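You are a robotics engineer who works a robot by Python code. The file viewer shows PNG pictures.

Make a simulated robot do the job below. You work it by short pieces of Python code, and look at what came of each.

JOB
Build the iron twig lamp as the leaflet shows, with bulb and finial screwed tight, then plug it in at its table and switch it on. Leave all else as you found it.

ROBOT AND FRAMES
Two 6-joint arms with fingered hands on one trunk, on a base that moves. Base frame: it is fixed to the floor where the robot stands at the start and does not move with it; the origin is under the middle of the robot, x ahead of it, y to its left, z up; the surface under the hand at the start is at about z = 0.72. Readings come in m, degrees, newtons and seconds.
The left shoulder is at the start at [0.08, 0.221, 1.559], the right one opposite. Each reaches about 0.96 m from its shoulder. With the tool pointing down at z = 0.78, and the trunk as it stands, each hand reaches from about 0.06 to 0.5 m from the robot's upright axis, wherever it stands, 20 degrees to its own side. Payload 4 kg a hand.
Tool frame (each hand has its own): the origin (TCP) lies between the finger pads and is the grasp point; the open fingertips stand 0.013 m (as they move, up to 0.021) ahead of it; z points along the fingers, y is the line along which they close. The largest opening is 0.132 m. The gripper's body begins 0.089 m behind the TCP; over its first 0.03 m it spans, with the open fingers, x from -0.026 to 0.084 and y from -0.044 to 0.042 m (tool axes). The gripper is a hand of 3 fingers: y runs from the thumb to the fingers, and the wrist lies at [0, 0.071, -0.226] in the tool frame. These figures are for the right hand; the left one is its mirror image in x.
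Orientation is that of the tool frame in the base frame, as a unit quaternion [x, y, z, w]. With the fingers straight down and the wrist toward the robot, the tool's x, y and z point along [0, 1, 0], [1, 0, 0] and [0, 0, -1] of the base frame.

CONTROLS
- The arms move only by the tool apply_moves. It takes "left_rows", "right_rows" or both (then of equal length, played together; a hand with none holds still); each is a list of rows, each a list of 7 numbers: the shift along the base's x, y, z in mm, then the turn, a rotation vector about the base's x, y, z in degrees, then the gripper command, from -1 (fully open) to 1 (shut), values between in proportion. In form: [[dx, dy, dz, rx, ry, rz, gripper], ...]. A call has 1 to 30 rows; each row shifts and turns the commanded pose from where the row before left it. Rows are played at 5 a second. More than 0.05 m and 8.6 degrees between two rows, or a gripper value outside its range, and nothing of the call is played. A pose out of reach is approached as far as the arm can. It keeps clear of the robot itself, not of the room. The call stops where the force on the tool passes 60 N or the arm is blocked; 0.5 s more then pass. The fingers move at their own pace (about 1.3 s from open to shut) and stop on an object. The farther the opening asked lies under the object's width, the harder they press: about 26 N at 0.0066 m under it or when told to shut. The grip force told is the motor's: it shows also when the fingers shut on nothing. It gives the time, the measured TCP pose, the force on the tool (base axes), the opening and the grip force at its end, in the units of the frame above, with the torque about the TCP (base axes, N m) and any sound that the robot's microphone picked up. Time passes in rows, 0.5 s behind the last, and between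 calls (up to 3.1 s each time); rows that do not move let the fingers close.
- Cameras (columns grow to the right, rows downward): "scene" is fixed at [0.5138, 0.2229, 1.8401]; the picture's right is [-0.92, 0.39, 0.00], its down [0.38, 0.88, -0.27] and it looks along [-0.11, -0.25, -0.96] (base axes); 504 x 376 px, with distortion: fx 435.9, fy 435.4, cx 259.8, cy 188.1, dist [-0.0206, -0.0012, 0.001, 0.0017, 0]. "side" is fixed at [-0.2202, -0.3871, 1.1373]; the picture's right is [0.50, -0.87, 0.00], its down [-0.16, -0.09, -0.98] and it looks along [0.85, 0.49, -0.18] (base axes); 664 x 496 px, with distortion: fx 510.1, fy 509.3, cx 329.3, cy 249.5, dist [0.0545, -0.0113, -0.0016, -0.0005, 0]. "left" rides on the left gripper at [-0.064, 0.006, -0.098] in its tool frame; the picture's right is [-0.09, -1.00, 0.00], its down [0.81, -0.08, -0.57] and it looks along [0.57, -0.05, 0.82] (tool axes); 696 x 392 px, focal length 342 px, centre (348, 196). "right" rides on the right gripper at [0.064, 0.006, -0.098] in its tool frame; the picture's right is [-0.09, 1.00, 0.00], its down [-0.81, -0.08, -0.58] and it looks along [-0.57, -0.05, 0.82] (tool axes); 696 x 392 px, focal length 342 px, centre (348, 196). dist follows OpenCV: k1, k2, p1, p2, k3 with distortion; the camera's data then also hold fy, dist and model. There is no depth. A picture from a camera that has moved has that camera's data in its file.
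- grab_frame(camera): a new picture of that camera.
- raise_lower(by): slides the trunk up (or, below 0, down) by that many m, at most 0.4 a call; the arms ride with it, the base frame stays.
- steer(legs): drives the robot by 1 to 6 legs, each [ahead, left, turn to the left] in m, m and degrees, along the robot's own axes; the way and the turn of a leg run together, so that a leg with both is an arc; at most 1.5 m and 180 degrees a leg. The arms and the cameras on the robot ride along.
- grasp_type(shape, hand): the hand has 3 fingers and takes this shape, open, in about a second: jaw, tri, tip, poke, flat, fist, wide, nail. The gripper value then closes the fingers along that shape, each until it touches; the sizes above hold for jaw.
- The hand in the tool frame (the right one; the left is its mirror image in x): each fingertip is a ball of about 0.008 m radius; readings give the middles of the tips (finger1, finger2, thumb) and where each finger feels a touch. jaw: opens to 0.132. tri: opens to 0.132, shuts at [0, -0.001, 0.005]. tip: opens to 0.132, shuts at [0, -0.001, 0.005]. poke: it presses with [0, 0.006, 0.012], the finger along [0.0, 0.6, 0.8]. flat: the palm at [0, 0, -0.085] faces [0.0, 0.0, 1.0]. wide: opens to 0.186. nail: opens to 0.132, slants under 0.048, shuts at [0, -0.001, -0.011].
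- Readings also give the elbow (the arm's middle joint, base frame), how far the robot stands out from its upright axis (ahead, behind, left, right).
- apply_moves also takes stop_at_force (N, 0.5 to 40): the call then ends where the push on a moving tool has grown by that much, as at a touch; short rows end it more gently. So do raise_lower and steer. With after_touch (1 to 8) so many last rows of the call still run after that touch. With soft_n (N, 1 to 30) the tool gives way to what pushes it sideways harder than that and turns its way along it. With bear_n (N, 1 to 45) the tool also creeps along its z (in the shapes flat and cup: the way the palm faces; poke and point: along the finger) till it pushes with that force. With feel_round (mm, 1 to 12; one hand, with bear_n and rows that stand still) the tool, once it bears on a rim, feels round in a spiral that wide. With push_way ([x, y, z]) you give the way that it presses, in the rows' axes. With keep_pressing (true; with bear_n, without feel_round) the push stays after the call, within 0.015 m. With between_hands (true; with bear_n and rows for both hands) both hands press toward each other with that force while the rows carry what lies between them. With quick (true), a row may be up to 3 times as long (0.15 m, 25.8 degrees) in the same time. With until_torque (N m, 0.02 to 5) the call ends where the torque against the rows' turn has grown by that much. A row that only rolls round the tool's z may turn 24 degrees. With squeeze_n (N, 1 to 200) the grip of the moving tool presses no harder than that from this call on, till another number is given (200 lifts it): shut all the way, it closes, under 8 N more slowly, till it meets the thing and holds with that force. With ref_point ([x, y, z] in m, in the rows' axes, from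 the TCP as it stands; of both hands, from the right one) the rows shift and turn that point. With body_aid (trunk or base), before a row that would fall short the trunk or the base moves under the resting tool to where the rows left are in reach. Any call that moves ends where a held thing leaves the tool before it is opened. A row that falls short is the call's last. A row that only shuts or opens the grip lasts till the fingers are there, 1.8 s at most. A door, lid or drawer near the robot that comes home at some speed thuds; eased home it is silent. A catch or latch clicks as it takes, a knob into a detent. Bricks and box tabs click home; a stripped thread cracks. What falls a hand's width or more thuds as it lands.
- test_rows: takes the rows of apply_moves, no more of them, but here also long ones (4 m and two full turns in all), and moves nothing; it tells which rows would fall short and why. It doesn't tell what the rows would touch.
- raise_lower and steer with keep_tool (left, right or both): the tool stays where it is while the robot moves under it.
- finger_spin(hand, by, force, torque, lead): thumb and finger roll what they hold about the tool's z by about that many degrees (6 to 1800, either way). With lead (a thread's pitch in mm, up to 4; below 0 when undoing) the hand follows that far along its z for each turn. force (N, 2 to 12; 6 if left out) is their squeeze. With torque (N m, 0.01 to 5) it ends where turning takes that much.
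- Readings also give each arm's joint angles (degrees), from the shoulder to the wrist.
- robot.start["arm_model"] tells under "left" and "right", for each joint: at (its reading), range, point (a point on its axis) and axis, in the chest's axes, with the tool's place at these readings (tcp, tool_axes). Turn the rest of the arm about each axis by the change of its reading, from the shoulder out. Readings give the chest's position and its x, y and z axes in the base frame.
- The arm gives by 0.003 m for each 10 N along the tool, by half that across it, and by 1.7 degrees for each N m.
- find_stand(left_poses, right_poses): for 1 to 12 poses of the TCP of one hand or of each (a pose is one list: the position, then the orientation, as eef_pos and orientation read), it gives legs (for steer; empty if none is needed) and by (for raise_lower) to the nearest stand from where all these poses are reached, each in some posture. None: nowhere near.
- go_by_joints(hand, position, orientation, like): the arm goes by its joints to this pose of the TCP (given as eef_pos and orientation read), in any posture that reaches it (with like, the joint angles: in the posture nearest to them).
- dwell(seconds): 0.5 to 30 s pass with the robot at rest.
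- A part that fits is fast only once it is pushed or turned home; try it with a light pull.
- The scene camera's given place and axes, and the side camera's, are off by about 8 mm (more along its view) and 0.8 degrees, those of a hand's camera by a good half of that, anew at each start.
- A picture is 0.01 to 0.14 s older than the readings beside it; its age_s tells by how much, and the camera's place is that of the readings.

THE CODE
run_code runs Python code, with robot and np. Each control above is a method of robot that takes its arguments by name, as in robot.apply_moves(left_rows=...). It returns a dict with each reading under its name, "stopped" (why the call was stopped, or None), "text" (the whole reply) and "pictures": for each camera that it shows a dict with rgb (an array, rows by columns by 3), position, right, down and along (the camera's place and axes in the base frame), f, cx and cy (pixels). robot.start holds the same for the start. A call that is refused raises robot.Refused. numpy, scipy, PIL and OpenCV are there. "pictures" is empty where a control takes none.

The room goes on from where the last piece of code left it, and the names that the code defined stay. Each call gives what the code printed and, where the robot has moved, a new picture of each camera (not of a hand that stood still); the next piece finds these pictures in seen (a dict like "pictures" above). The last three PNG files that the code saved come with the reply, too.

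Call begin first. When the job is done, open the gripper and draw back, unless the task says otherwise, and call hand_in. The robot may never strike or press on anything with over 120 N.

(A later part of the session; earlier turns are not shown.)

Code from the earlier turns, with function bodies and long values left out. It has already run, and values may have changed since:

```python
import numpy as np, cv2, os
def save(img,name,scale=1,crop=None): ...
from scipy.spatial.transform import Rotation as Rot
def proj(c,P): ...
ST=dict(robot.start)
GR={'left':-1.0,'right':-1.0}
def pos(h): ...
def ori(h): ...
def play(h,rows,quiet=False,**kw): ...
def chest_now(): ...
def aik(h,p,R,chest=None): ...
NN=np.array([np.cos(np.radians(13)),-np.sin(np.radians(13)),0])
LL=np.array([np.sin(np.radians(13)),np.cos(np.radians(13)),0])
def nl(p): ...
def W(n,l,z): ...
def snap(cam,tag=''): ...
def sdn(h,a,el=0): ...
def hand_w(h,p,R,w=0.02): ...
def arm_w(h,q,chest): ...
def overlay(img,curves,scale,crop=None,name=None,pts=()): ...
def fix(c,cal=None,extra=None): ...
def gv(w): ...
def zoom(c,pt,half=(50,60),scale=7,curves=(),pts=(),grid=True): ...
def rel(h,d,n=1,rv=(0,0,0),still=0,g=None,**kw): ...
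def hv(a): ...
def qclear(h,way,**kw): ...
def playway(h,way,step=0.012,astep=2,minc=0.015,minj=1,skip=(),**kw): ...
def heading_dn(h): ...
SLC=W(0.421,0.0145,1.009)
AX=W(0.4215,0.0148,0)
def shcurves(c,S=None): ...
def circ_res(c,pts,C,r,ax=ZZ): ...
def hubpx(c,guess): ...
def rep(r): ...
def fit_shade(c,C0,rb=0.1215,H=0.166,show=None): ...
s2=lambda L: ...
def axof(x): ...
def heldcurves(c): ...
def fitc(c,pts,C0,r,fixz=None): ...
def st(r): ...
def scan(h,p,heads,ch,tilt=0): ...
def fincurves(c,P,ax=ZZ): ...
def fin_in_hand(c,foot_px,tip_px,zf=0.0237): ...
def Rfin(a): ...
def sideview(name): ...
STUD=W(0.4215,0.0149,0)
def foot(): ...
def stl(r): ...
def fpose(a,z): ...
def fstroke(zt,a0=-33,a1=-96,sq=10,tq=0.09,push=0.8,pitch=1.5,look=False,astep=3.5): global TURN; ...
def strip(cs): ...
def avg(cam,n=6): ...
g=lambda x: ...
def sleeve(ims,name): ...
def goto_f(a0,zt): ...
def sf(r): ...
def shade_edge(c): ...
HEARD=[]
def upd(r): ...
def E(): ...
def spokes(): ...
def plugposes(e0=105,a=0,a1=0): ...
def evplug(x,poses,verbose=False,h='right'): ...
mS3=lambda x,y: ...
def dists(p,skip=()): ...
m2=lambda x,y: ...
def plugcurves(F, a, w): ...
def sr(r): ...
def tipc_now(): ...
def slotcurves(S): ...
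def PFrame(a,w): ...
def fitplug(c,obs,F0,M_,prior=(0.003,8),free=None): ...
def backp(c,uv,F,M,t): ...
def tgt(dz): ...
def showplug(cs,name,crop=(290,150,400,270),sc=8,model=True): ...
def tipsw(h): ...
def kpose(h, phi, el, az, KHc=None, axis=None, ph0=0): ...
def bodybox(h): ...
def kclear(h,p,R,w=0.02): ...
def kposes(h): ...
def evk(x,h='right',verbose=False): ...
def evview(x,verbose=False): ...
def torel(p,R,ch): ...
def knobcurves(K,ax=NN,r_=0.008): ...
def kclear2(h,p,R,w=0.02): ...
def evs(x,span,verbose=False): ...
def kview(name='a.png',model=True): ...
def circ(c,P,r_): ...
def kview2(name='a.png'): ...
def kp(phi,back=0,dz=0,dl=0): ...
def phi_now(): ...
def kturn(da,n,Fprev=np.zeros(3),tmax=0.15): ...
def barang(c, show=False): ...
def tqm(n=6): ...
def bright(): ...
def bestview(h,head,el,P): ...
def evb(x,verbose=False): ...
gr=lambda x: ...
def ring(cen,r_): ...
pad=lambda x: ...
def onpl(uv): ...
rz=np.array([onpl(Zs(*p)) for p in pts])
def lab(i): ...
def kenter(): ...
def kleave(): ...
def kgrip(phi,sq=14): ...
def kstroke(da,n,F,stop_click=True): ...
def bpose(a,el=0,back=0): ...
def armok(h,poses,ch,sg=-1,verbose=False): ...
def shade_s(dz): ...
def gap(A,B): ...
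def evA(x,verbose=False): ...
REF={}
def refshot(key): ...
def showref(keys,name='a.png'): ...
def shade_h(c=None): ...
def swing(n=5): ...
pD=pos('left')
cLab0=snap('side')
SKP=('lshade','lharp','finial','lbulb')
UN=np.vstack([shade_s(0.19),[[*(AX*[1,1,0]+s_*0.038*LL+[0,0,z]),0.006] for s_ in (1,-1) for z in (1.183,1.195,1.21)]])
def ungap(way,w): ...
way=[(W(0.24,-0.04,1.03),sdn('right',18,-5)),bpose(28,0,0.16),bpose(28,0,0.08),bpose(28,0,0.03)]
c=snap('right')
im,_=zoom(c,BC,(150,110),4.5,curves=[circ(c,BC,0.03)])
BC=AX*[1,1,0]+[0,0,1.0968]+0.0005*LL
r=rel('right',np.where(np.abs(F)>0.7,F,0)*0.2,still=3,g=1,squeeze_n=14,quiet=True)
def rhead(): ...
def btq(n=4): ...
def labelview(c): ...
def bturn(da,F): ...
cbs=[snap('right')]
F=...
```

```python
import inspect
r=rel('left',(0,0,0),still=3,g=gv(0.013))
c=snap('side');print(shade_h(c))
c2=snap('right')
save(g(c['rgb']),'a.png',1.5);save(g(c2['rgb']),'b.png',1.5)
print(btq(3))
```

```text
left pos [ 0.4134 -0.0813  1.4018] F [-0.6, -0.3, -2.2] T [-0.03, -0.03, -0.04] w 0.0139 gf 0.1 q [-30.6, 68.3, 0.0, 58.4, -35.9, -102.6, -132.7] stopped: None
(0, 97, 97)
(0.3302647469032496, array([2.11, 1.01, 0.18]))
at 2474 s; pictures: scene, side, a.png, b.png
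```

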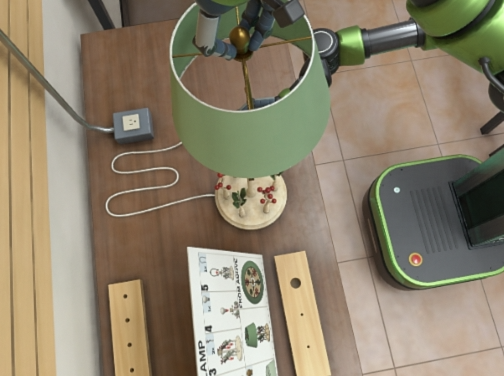

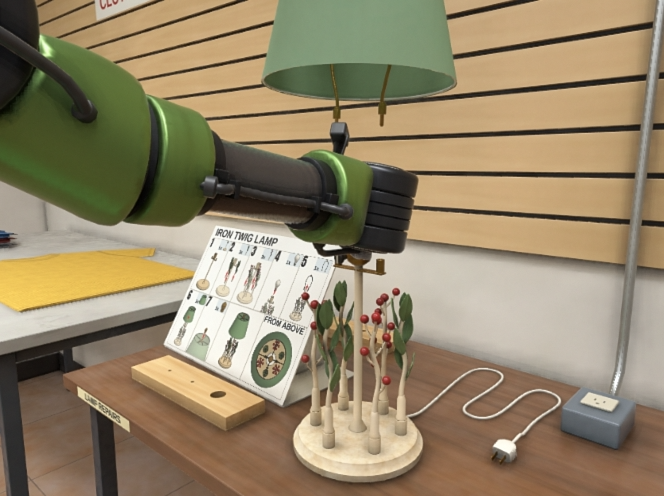

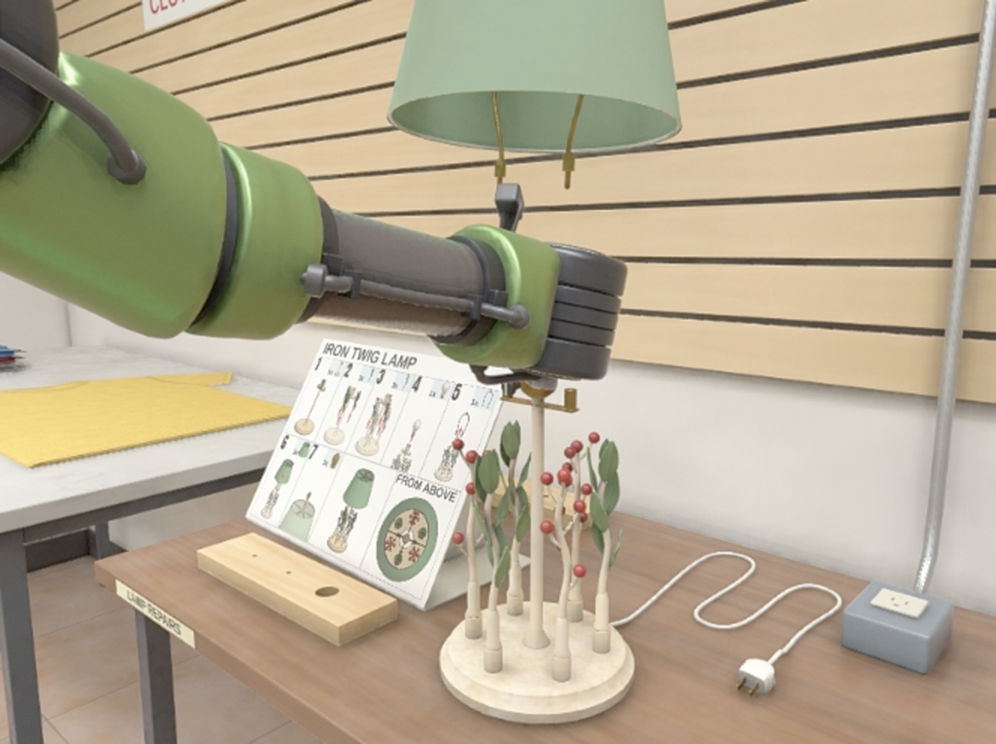

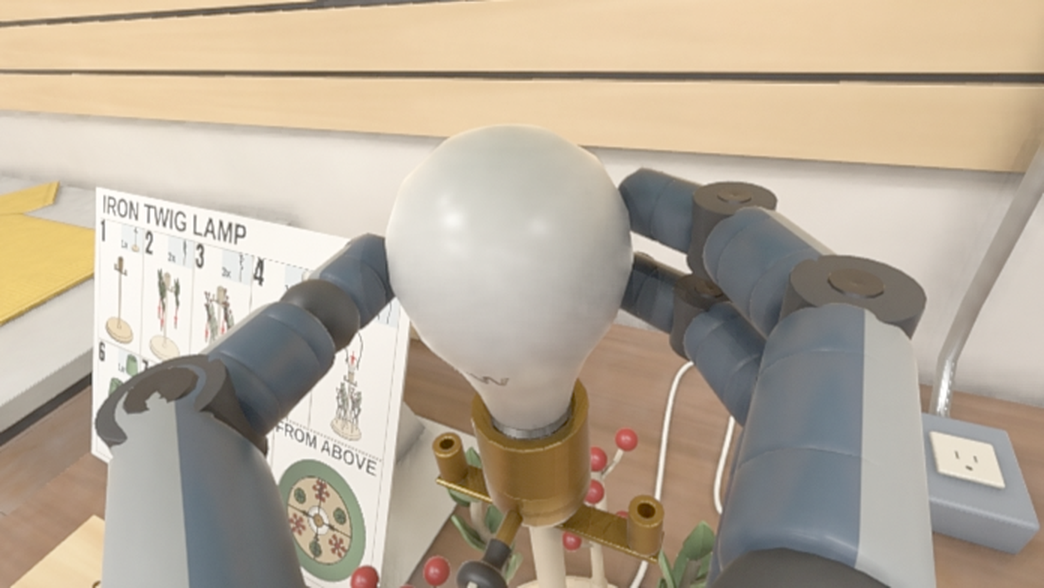

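```python
cA=snap('right');sA=snap('side')
t,F=btq(3)
ims=[cA]
for i in range(2):
    t,F=bturn(1.0,F)
    ims.append(snap('right'))
    print(HEARD[-2:])
    if t>0.45: break
save(np.hstack([g(c['rgb'])[200:392,270:460] for c in ims]),'a.png',2.5)
```

```text
head 23.9 tq 0.333 F [1.8 0.2 0.4] w 0.0518 14.1 None
[(2322.8, 'pop'), (2397.8, 'pop')]
head 23.1 tq 0.343 F [ 1.9 -0.3  0.4] w 0.0515 15.0 None
[(2322.8, 'pop'), (2397.8, 'pop')]
at 2480 s; pictures: scene, side, a.png
```

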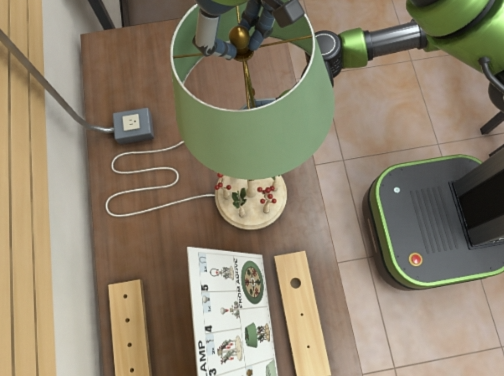

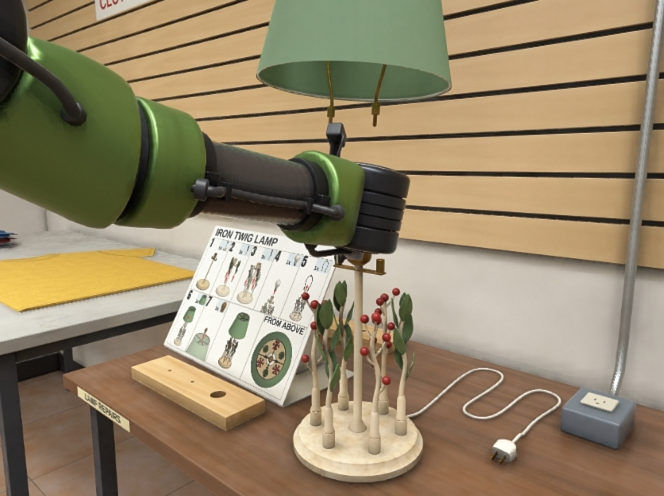

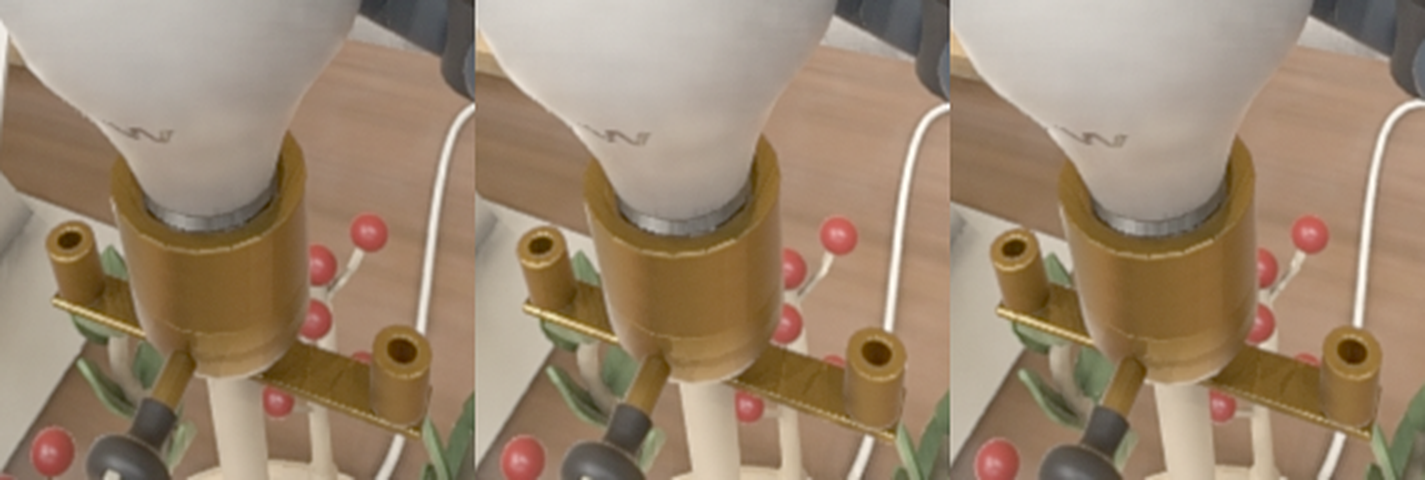

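```python
r=play('right',[[0,0,0,0,0,0,1]]*3,squeeze_n=19)
t,F=btq(3);print(t,F)
ims=[snap('right')]
for i in range(3):
    t,F=bturn(1.0,F)
    ims.append(snap('right'))
    if t>0.47: break
print(HEARD[-2:])
save(np.hstack([g(c['rgb'])[200:392,270:460] for c in ims]),'a.png',2)
sB=snap('side')
d=np.abs(sB['rgb'].astype(int)-sA['rgb'].astype(int)).max(2)
save(np.hstack([g(sA['rgb'])[250:490,280:440],g(sB['rgb'])[250:490,280:440],np.repeat(np.clip(d*4,0,255)[250:490,280:440,None],3,2)]),'b.png',3)
```

```text
right pos [ 0.4115 -0.0796  1.0966] F [2.2, -0.5, 0.1] T [-0.17, -0.01, 0.44] w 0.0507 gf 19.3 q [1.2, 12.8, 0.0, 66.2, 95.2, -64.8, -12.4] stopped: None
0.41475511108619084 [ 1.85  0.57 -0.11]
head 22.2 tq 0.485 F [1.4 2.2 0.1] w 0.0509 19.0 None
[(2322.8, 'pop'), (2397.8, 'pop')]
at 2485 s; pictures: scene, side, a.png, b.png
```

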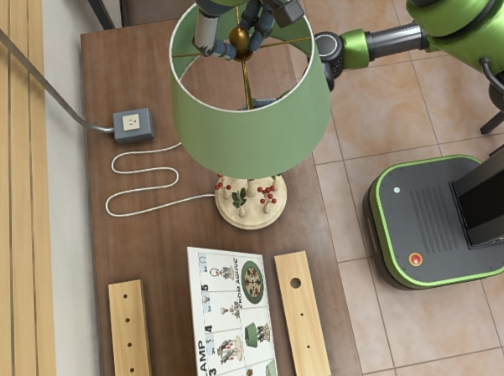

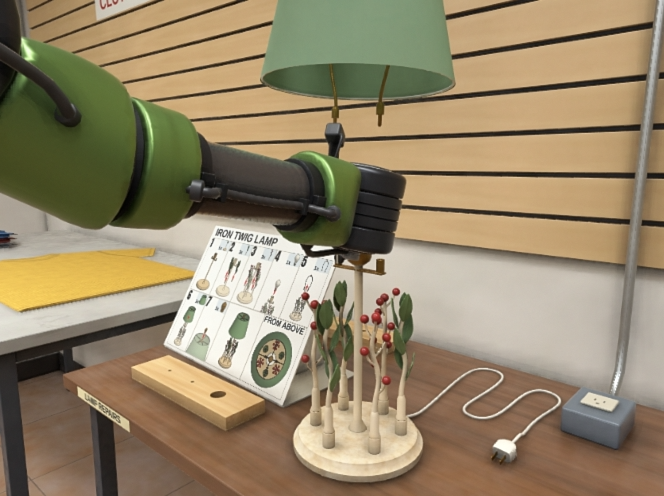

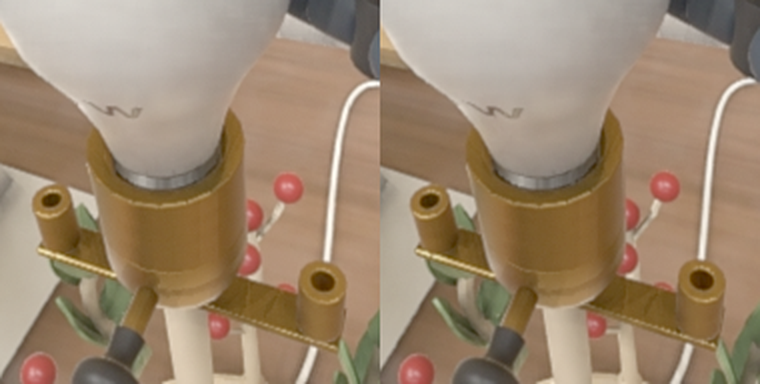

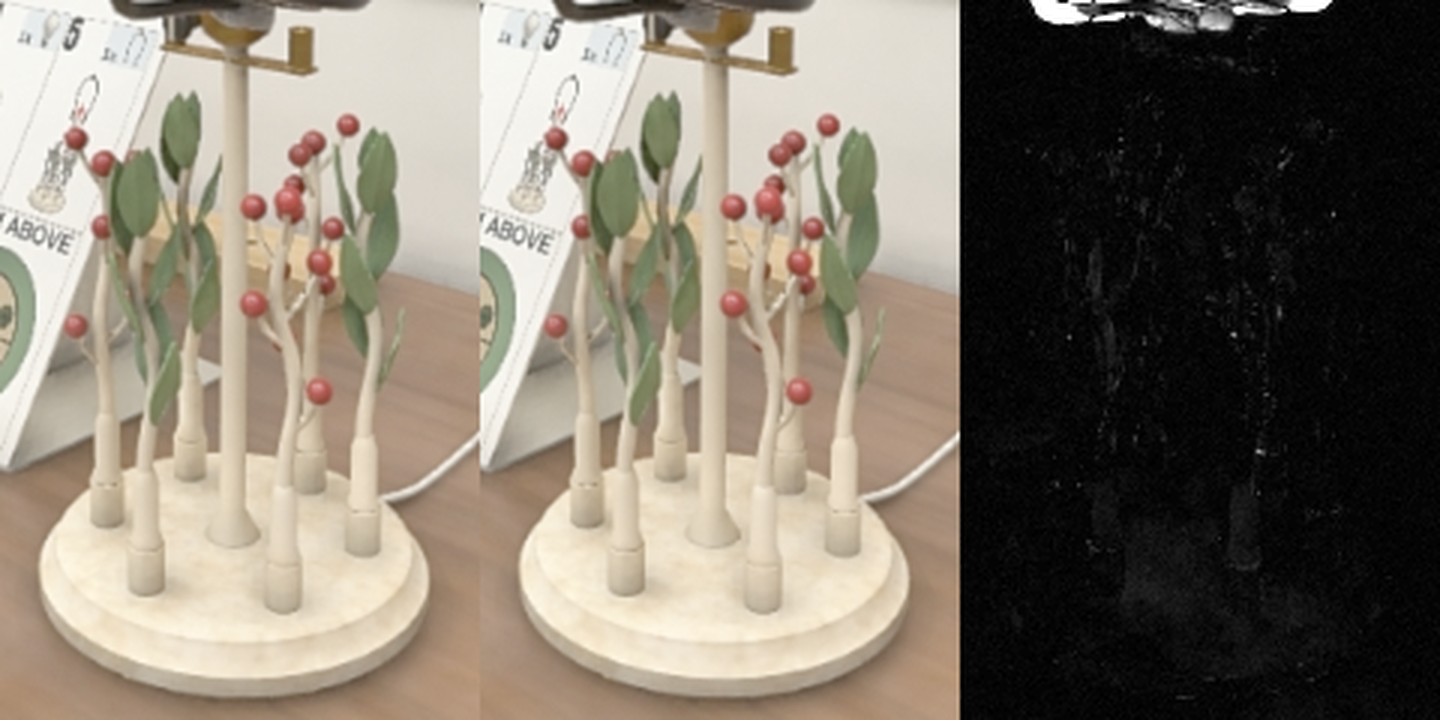

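```python
r=play('right',[[0,0,0,0,0,0,gv(0.09)]]*4,squeeze_n=14)
print(ST['right_width'],HEARD[-2:])
playway('right',[bpose(25,0,0.06),bpose(28,0,0.16)],skip=SKP)
cL1=snap('side')
print(HEARD[-2:])
a,_=zoom(cLab0,BC-[0,0,0.02],(35,45),8);b,_=zoom(cL1,BC-[0,0,0.02],(35,45),8)
save(np.hstack([g(a),g(b)]),'a.png')
```

```text
right pos [ 0.4106 -0.08    1.0969] F [0.9, -0.4, -0.1] T [0.03, -0.03, 0.01] w 0.0892 gf 0.0 q [0.7, 12.1, 0.0, 67.3, 95.5, -62.8, -12.1] stopped: None
0.0892 [(2322.8, 'pop'), (2397.8, 'pop')]
-> [ 0.363 -0.012  1.097] q [  6.   5.   0.  76.  93. -72. -10.] jm 32 jump 2 | body 0.085 ('head', 1) | fing 0.043 ('head', 20) 
  -> [ 0.276 -0.062  1.097] q [ 17.  -5.   0.  87.  91. -86.  -8.] jm 22 jump 2 | body 0.136 ('head', 1) | fing 0.071 ('head', 17)
  clear 0.047 jm 22
right pos [ 0.2571 -0.1211  1.097 ] F [0.5, -0.3, -0.4] T [0.02, -0.04, 0.02] w 0.0892 gf 0.1 q [17.4, -5.1, 0.0, 87.5, 90.6, -85.5, -7.6] stopped: None
[(2322.8, 'pop'), (2397.8, 'pop')]
crop origin 323 160 scale 8
crop origin 323 160 scale 8
at 2491 s; pictures: scene, right, side, a.png
```

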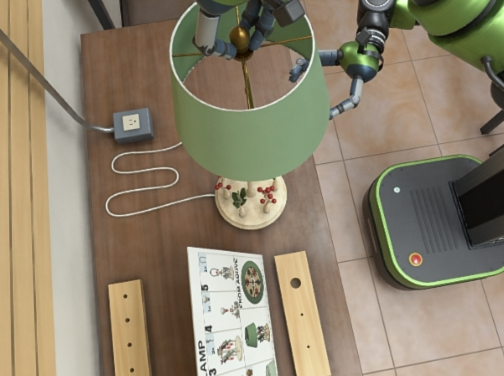

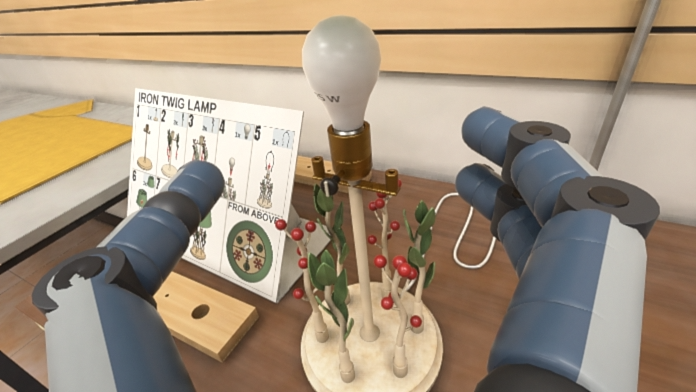

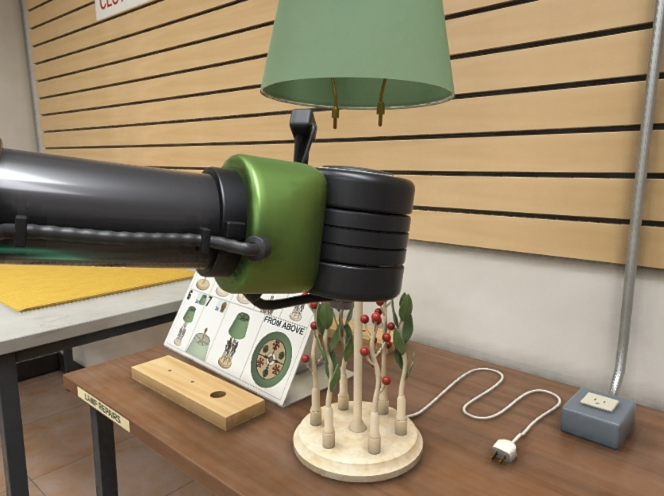

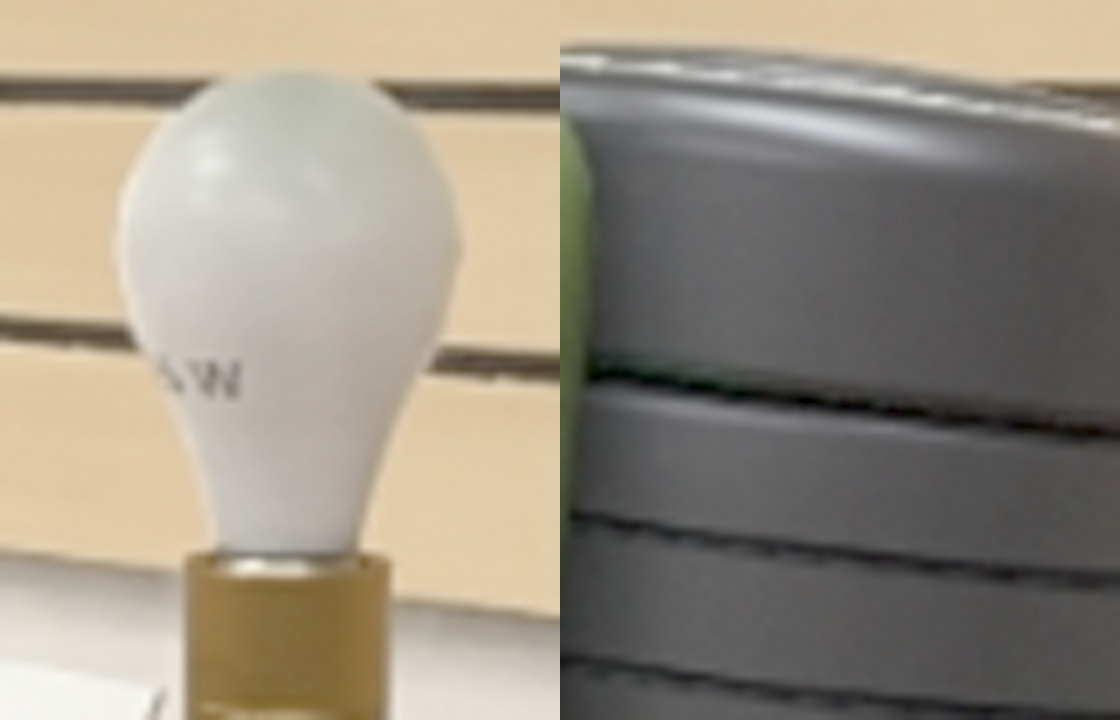

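```python
print(nl(REF['d']['r']['tp']),nl(REF['d']['p']))
r=play('right',[[0,0,0,0,0,0,gv(0.07)]]*2)
Ro=REF['d']['r']['tR'];po=REF['d']['r']['tp']
way=[(W(0.262,-0.045,1.04),sdn('right',20,-5)),(po,Ro)]
print(qclear('right',way,skip=SKP)[:2])
```

```text
[ 0.275  -0.0082  0.9732] [0.4225 0.0129 1.235 ]
right pos [ 0.2569 -0.1209  1.0969] F [0.5, 0.4, -0.1] T [0.02, -0.01, -0.01] w 0.0693 gf 0.1 q [17.4, -5.2, 0.0, 87.6, 90.7, -85.6, -7.6] stopped: None
  -> [ 0.275 -0.008  0.973] q [ -2.   3.   0.  44. 127. -68. -61.] jm 21 jump 7 | body 0.140 ('ltw3', 1) | fing 0.061 ('ltw3', 34)
(0.06457643592425384, np.float64(20.034499280768102))
at 2493 s; pictures: scene, right, side
```

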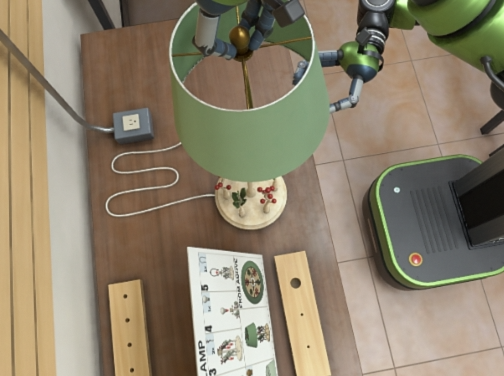

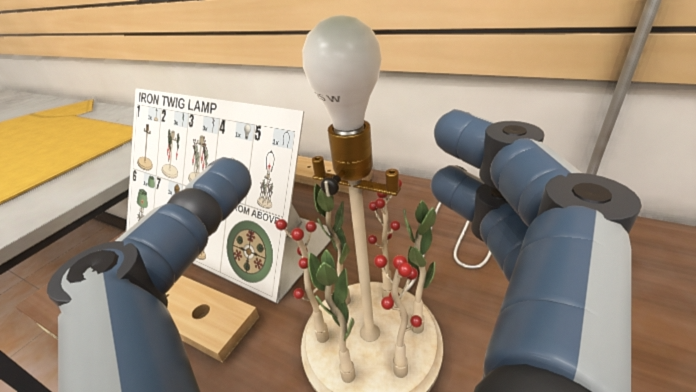

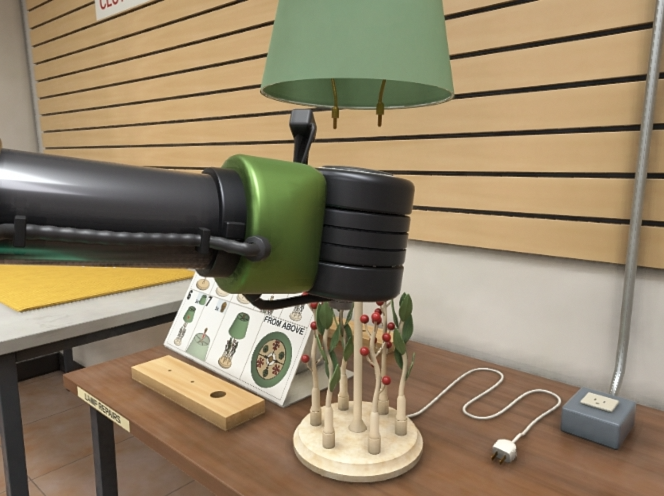

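```python
playway('right',way,skip=SKP)
cL1=snap('side')
a,_=zoom(cLab0,BC-[0,0,0.02],(35,45),8);b,_=zoom(cL1,BC-[0,0,0.02],(35,45),8)
save(np.hstack([g(a),g(b)]),'a.png')
print(nl(pos('left')),ST['left_width'])
```

```text
-> [ 0.275 -0.008  0.973] q [ -2.   3.   0.  44. 127. -68. -61.] jm 21 jump 7 | body 0.140 ('ltw3', 1) | fing 0.061 ('ltw3', 34)
  clear 0.065 jm 20
right pos [ 0.2666 -0.0694  0.9727] F [-0.5, -0.6, 0.3] T [0.0, 0.02, -0.01] w 0.0698 gf 0.1 q [-2.2, 2.2, 0.0, 45.7, 126.7, -68.0, -60.6] stopped: None
crop origin 323 160 scale 8
crop origin 323 160 scale 8
[0.4209 0.0136 1.4015] 0.0145
at 2496 s; pictures: scene, right, side, a.png
```

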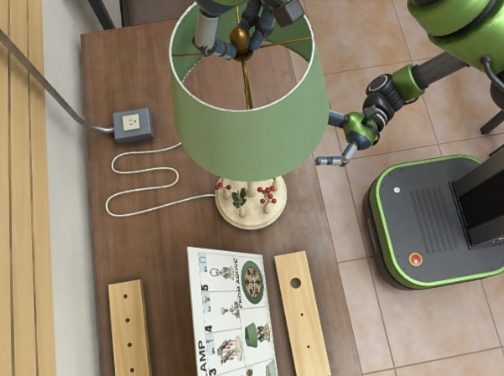

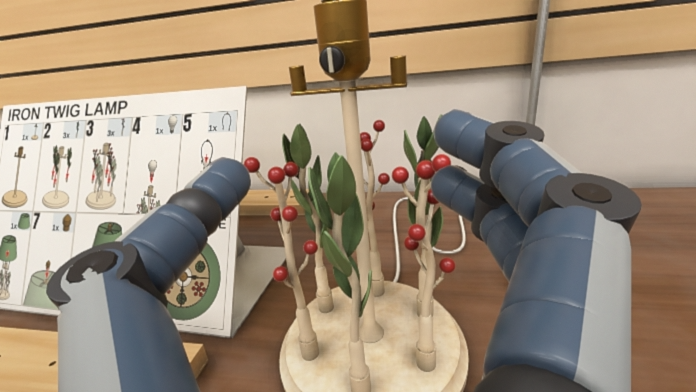

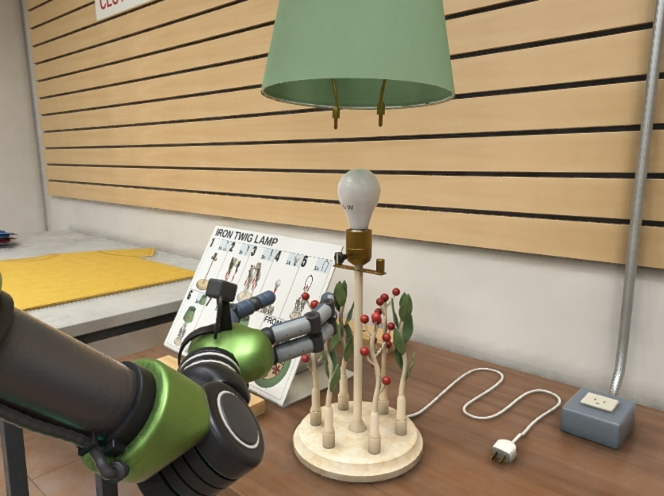

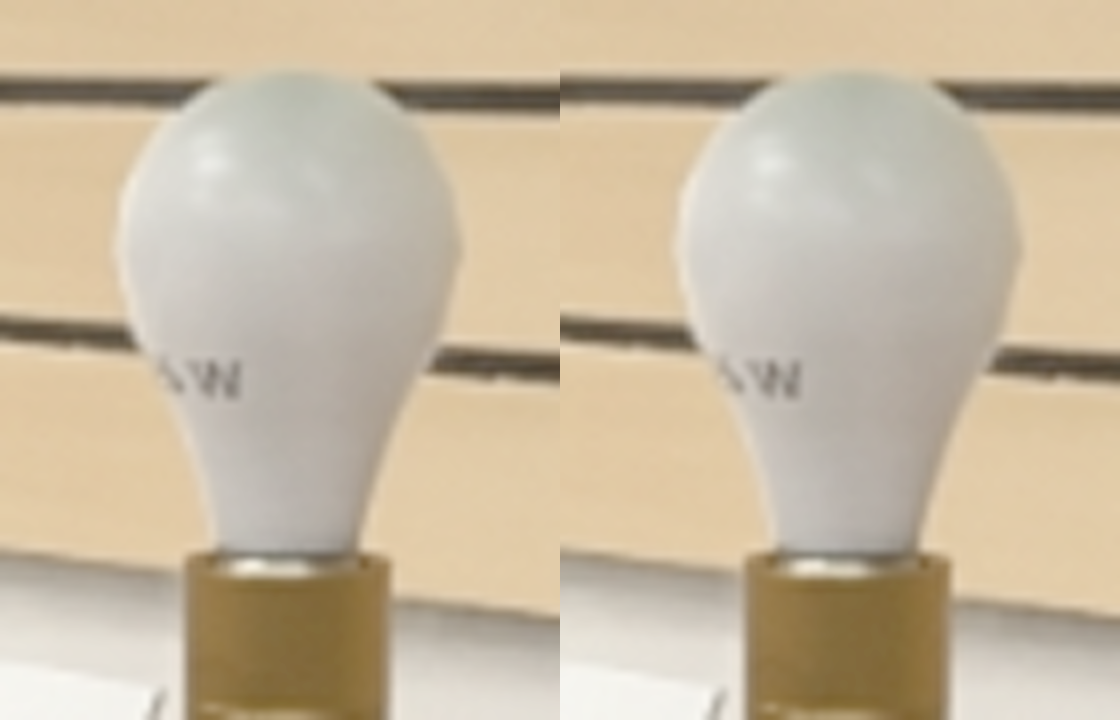

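```python
cl=snap('left');cs=snap('side')
save(np.vstack([g(REF['d']['l']['rgb']),g(cl['rgb'])]),'a.png',1.4)
a,_=zoom(cs,AX+np.array([0,0,1.16]) if abs(AX[2])<0.01 else np.array([AX[0],AX[1],1.16]),(50,60),8)
save(g(a),'b.png')
print(heading_dn('left'),np.degrees(Rot.from_matrix(ori('left')@REF['d']['R'].T).as_rotvec()) if 'Rot' in globals() else '')
print(AX, SLC, STUD)
```

```text
crop origin 309 83 scale 8
-57.87556540422355 [0.0001 0.0001 0.0665]
[ 0.414  -0.0804  0.    ] [ 0.4135 -0.0806  1.009 ] [ 0.414  -0.0803  0.    ]
at 2496 s; pictures: a.png, b.png
```

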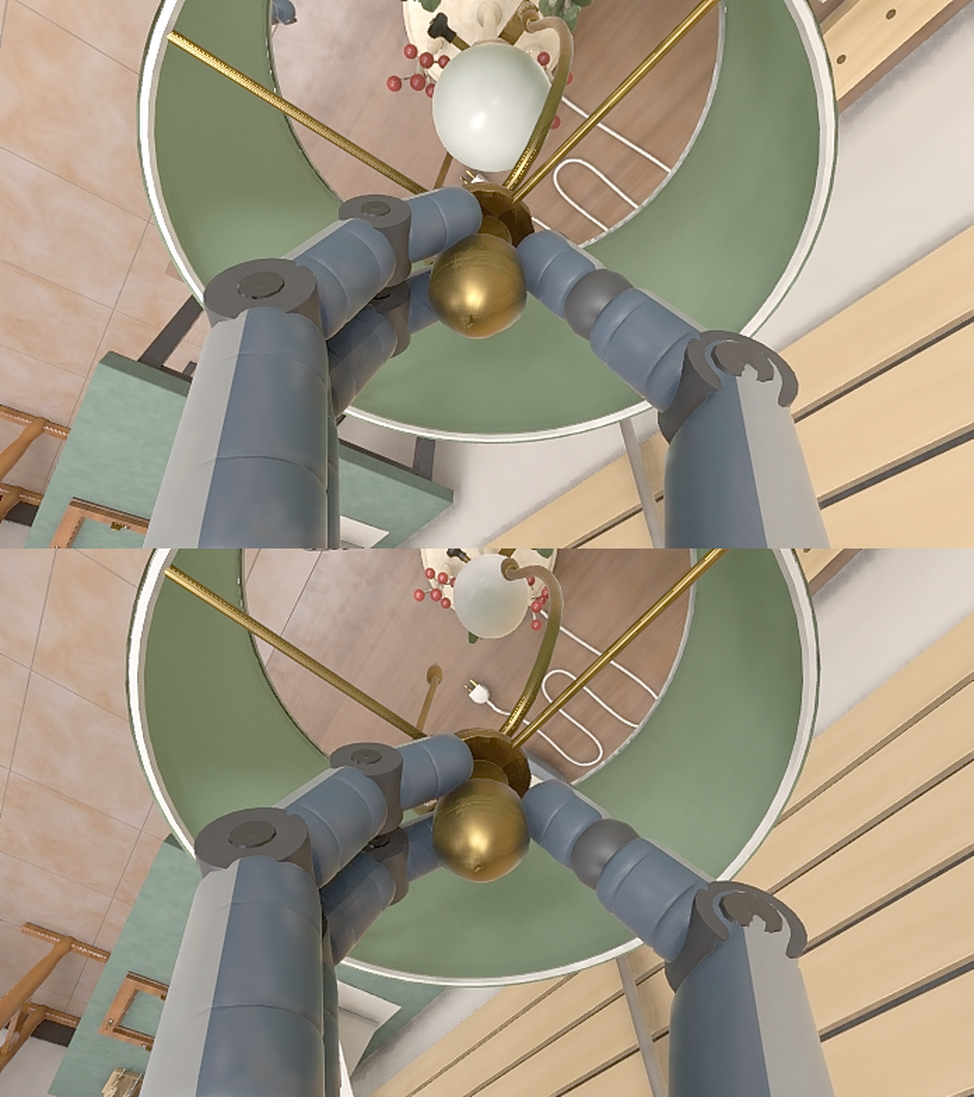

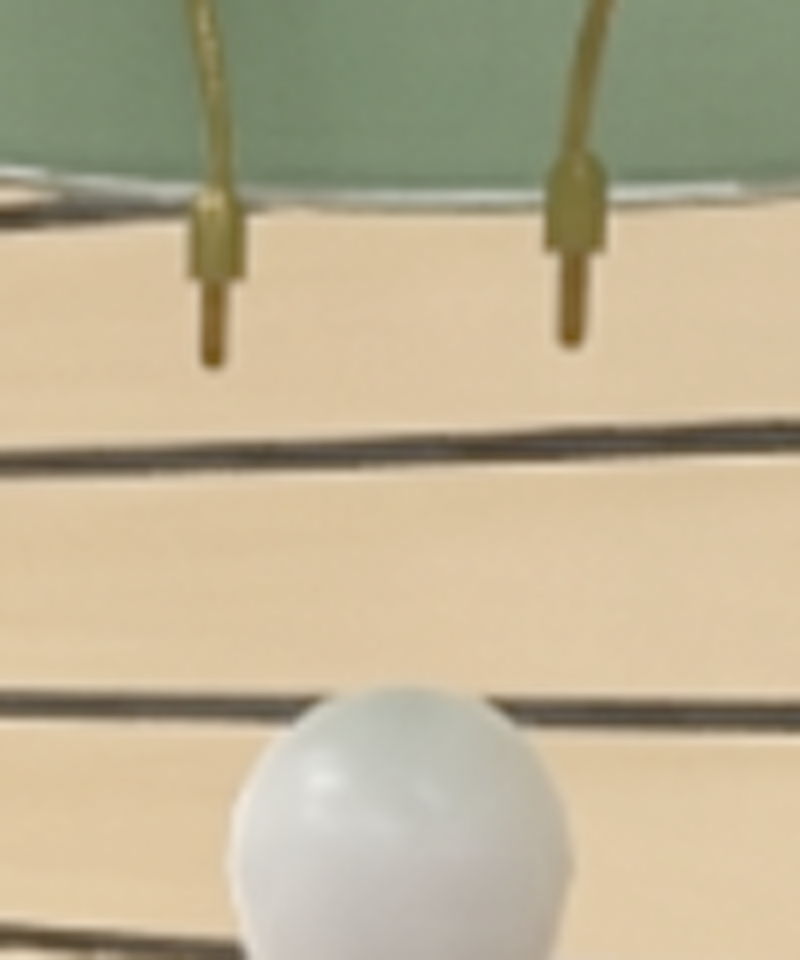

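```python
def pinsx(c,y0,y1):
    a=c['rgb'][y0:y1].astype(float).mean(0);v=a[:,2]
    o=[]
    for x0,x1 in((328,346),(372,390)):
        w=np.clip(np.median(v[x0:x1])-v[x0:x1]-10,0,None);o.append(x0+0.5+(w@np.arange(x1-x0))/w.sum())
    return np.round(o,2)
for i in range(6):
    upd(robot.dwell(seconds=0.5+0.11*i));c=snap('side');print(ST['clock'],pinsx(c,120,126),shade_h(c))
for dl in(-0.038,0.038):
    print(proj(fix(c),AX+dl*LL+[0,0,1.187]))
```

```text
2496.3 [335.84 380.59] (0, 104, 104)
2496.9 [335.91 380.69] (0, 104, 104)
2497.6 [336.03 380.85] (0, 104, 104)
2498.4 [336.16 380.92] (0, 104, 104)
2499.3 [336.27 380.98] (0, 104, 104)
2500.4 [336.34 381.01] (0, 104, 104)
[383.1718 121.4365]
[338.7729 124.1089]
at 2500 s; pictures: scene, side
```

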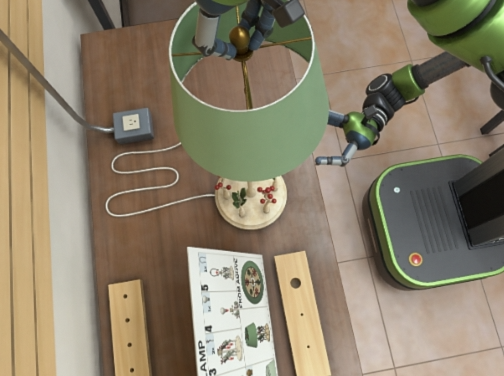

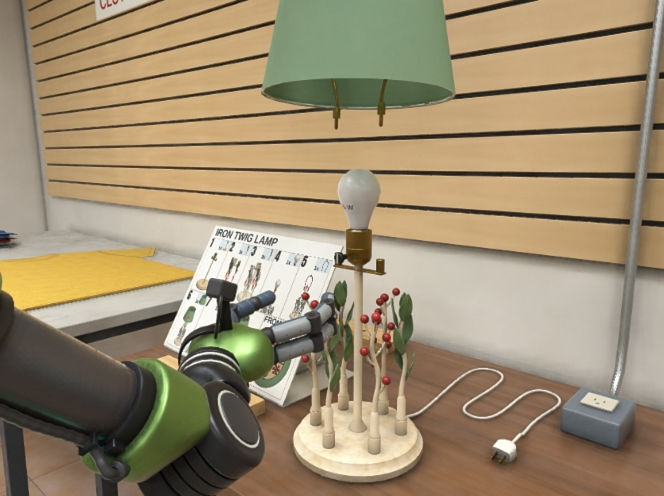

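```python
cl=snap('left');cs=snap('side')
dz=pos('left')[2]-1.211
pts=[]
for dl in(-0.038,0.038):
    for z in (1.006,1.020):
        p=np.array([SLC[0],SLC[1],0])+dl*LL+[0,0,z+dz];pts.append(proj(fix(cl),p))
print(np.round(pts,1))
im=overlay(g(cl['rgb']),[],8,(290,0,400,110),pts=pts)
save(im,'a.png')
```

```text
[[327.   90.5]
 [326.3  95.6]
 [381.2  16. ]
 [382.7  18.6]]
at 2500 s; pictures: a.png
```

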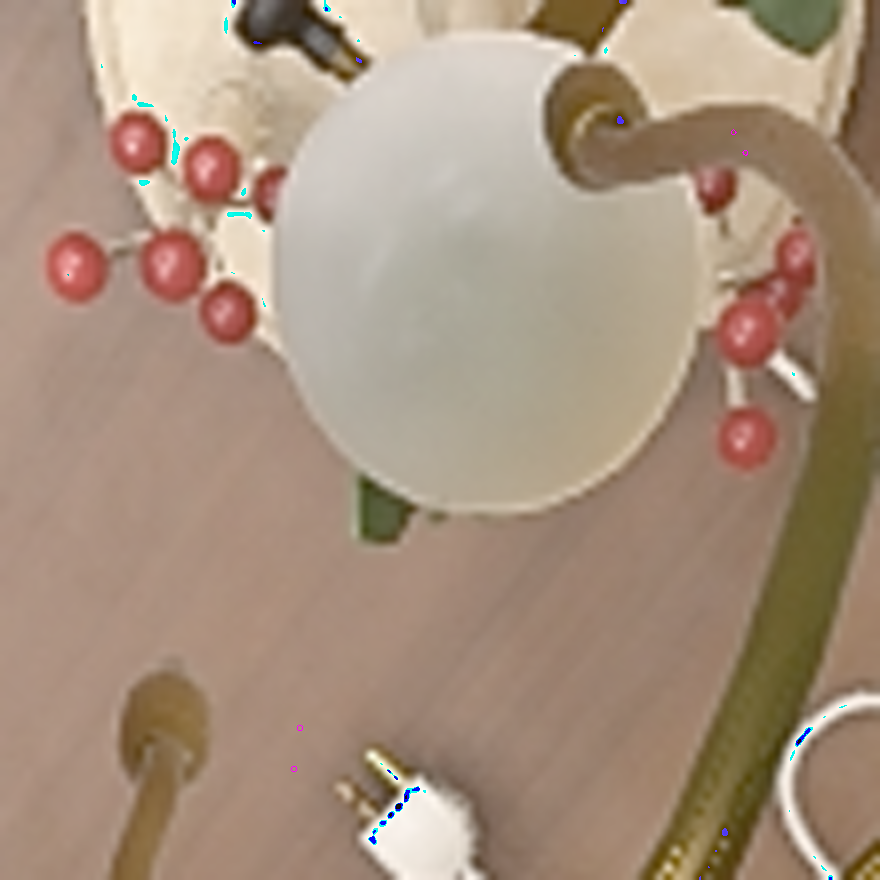

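```python
from scipy.optimize import least_squares
print('bulb pred',proj(fix(cl),BC),'obs (350.5,33.5)')
def res(x):
    o=[]
    d=x[0]*NN+x[1]*LL;u=np.cos(x[2])*LL-np.sin(x[2])*NN
    for s,uv,us in((-1,(310.1,90.1),380.5),(1,(363.9,14.5),335.8)):
        p=np.array([SLC[0],SLC[1],0])+d+s*0.038*u
        o+=list(proj(fix(cl),p+[0,0,1.013+dz])-uv)
        o.append(2*(proj(fix(cs),p+[0,0,0.997+dz])[0]-us))
    return np.array(o)
s=least_squares(res,[0,0,0],x_scale=[1e-3,1e-3,0.01]);print(s.x[:2]*1000,np.degrees(s.x[2]),np.round(s.fun,1))
print(nl(ori('left')[:,1]),nl(np.array(cl['right'])),nl(np.array(cs['right'])))
print(tipsw('left') if 'tipsw' in globals() else '')
```

```text
bulb pred [352.0804  33.6487] obs (350.5,33.5)
[-13.287   -6.5156] -0.6449936796756788 [-0.3 -0.5  0.7  0.2 -0.9  0.5]
[-0.8475 -0.5308  0.0005] [0.7954 0.606  0.0007] [ 0.6782 -0.7349  0.    ]
[[ 0.4012  0.0155  1.3962]
 [ 0.4155 -0.0041  1.3965]
 [ 0.4341  0.0217  1.3974]]
at 2500 s; pictures: none, as the robot has not moved
```

```python
def ferr(show=True,name='a.png'):
    cl=snap('left');cs=snap('side');dz=pos('left')[2]-1.211
    pts=[proj(fix(cl),np.array([SLC[0],SLC[1],0])+dl*LL+[0,0,1.013+dz]) for dl in(-0.038,0.038)]
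    a=overlay(np.clip(g(cl['rgb']),0,255).astype(np.uint8),[],5,(280,0,420,140),pts=pts)
    q=[proj(fix(cs),np.array([SLC[0],SLC[1],0])+dl*LL+[0,0,0.997+dz]) for dl in(-0.038,0.038)]
    y0=int(q[0][1]-45);b=overlay(np.clip(g(cs['rgb']),0,255).astype(np.uint8),[],10,(325,y0,395,y0+70),pts=q)
    save(np.hstack([a,b]),name);print(np.round(pts,1),np.round(q,1),y0,'tcp',nl(pos('left')),ST['left_width'],ST['left_grasp_force'],shade_h(cs))
    return cl,cs
r=rel('left',(13.3*NN+6.5*LL),8,still=1)
r=rel('left',(0,0,-62),16,still=2,stop_at_force=4)
cl,cs=ferr()
```

```text
left pos [ 0.4282 -0.0784  1.4017] F [-0.5, 0.5, -0.3] T [0.02, -0.02, -0.01] w 0.0145 gf 2.5 q [-29.4, 70.2, 0.0, 54.1, -35.1, -100.1, -132.1] stopped: None
left pos [ 0.4283 -0.0797  1.3398] F [0.0, 1.3, -0.1] T [0.02, 0.0, 0.0] w 0.0145 gf 3.0 q [-29.4, 64.2, 0.0, 55.6, -34.7, -96.5, -129.5] stopped: None
[[309.8  88.6]
 [363.4  11.6]] [[382.2 169.7]
 [338.6 168.9]] 124 tcp [0.4353 0.0187 1.3398] 0.0145 3.0 (0, 146, 146)
at 2507 s; pictures: scene, left, side, a.png
```

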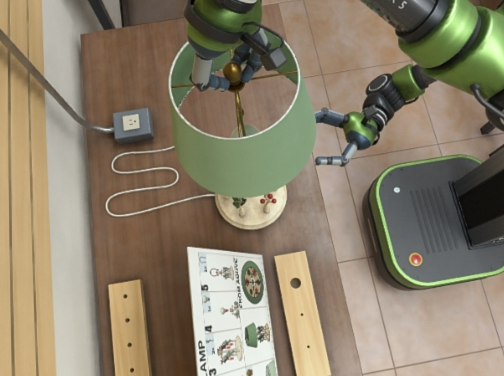

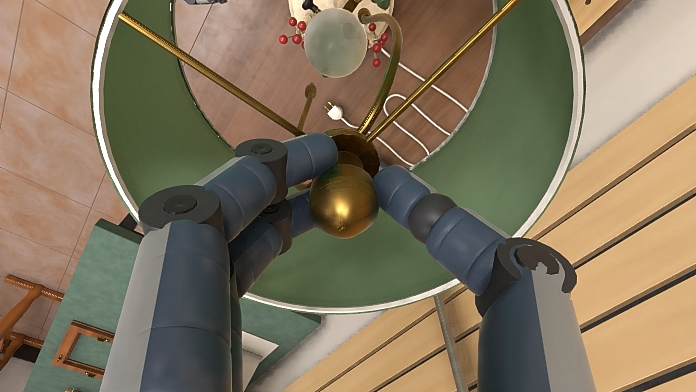

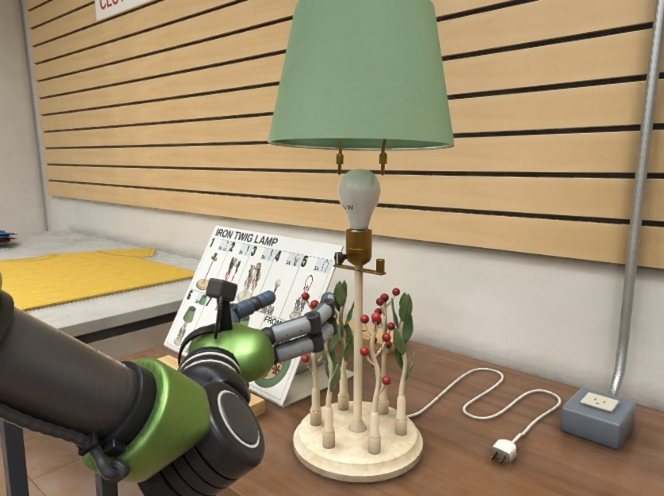

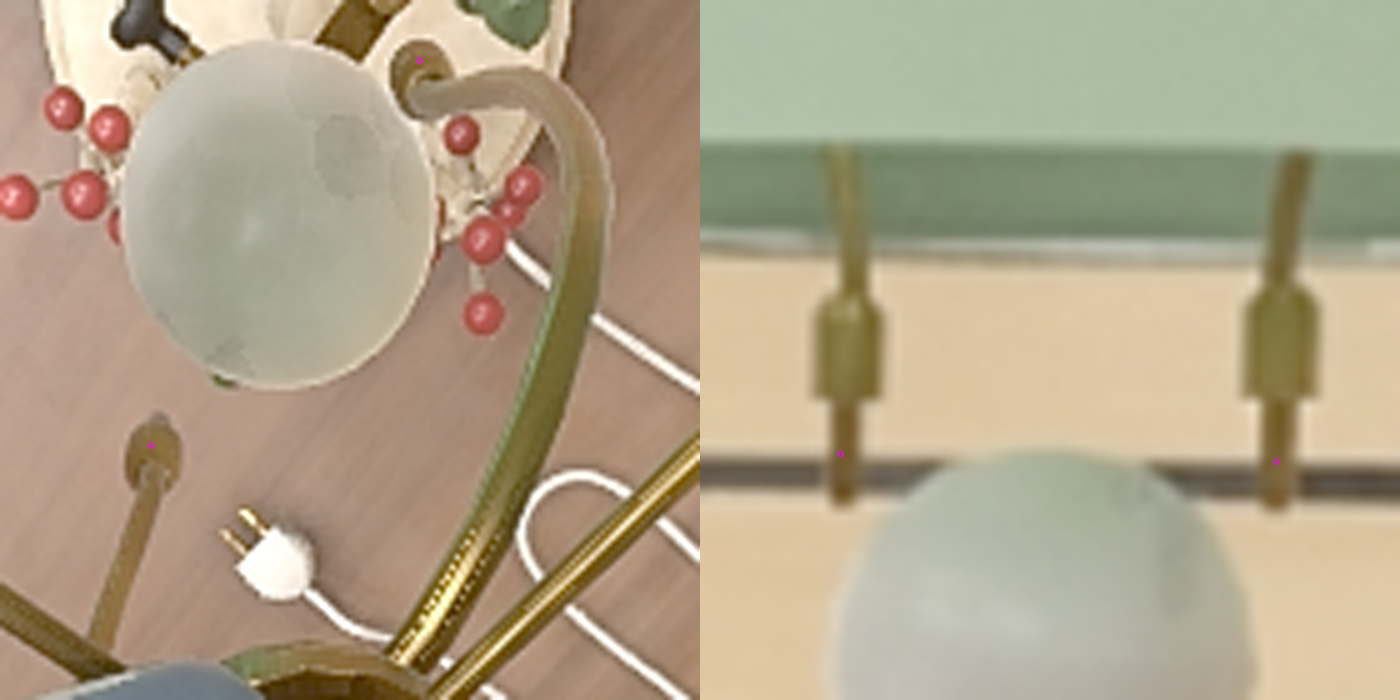

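```python
r=rel('left',0.6*LL+np.array([0,0,-102]),24,still=2,stop_at_force=4)
refshot('e');showref(['d','e'])
print(nl(pos('left')),shade_h(REF['e']['s']),shade_h(REF['d']['s']),HEARD[-2:])
```

```text
left pos [ 0.4268 -0.0771  1.2393] F [-0.5, 0.3, 0.6] T [0.02, -0.05, 0.01] w 0.0145 gf 2.8 q [-29.4, 56.8, 0.0, 53.1, -34.5, -88.4, -123.9] stopped: None
crop origin 258 4 scale 7
crop origin 328 226 scale 12
crop origin 258 2 scale 7
crop origin 328 226 scale 12
[0.4332 0.0209 1.2393] (83, 225, 142) (89, 235, 146) [(2322.8, 'pop'), (2397.8, 'pop')]
at 2512 s; pictures: scene, left, side, a.png
```

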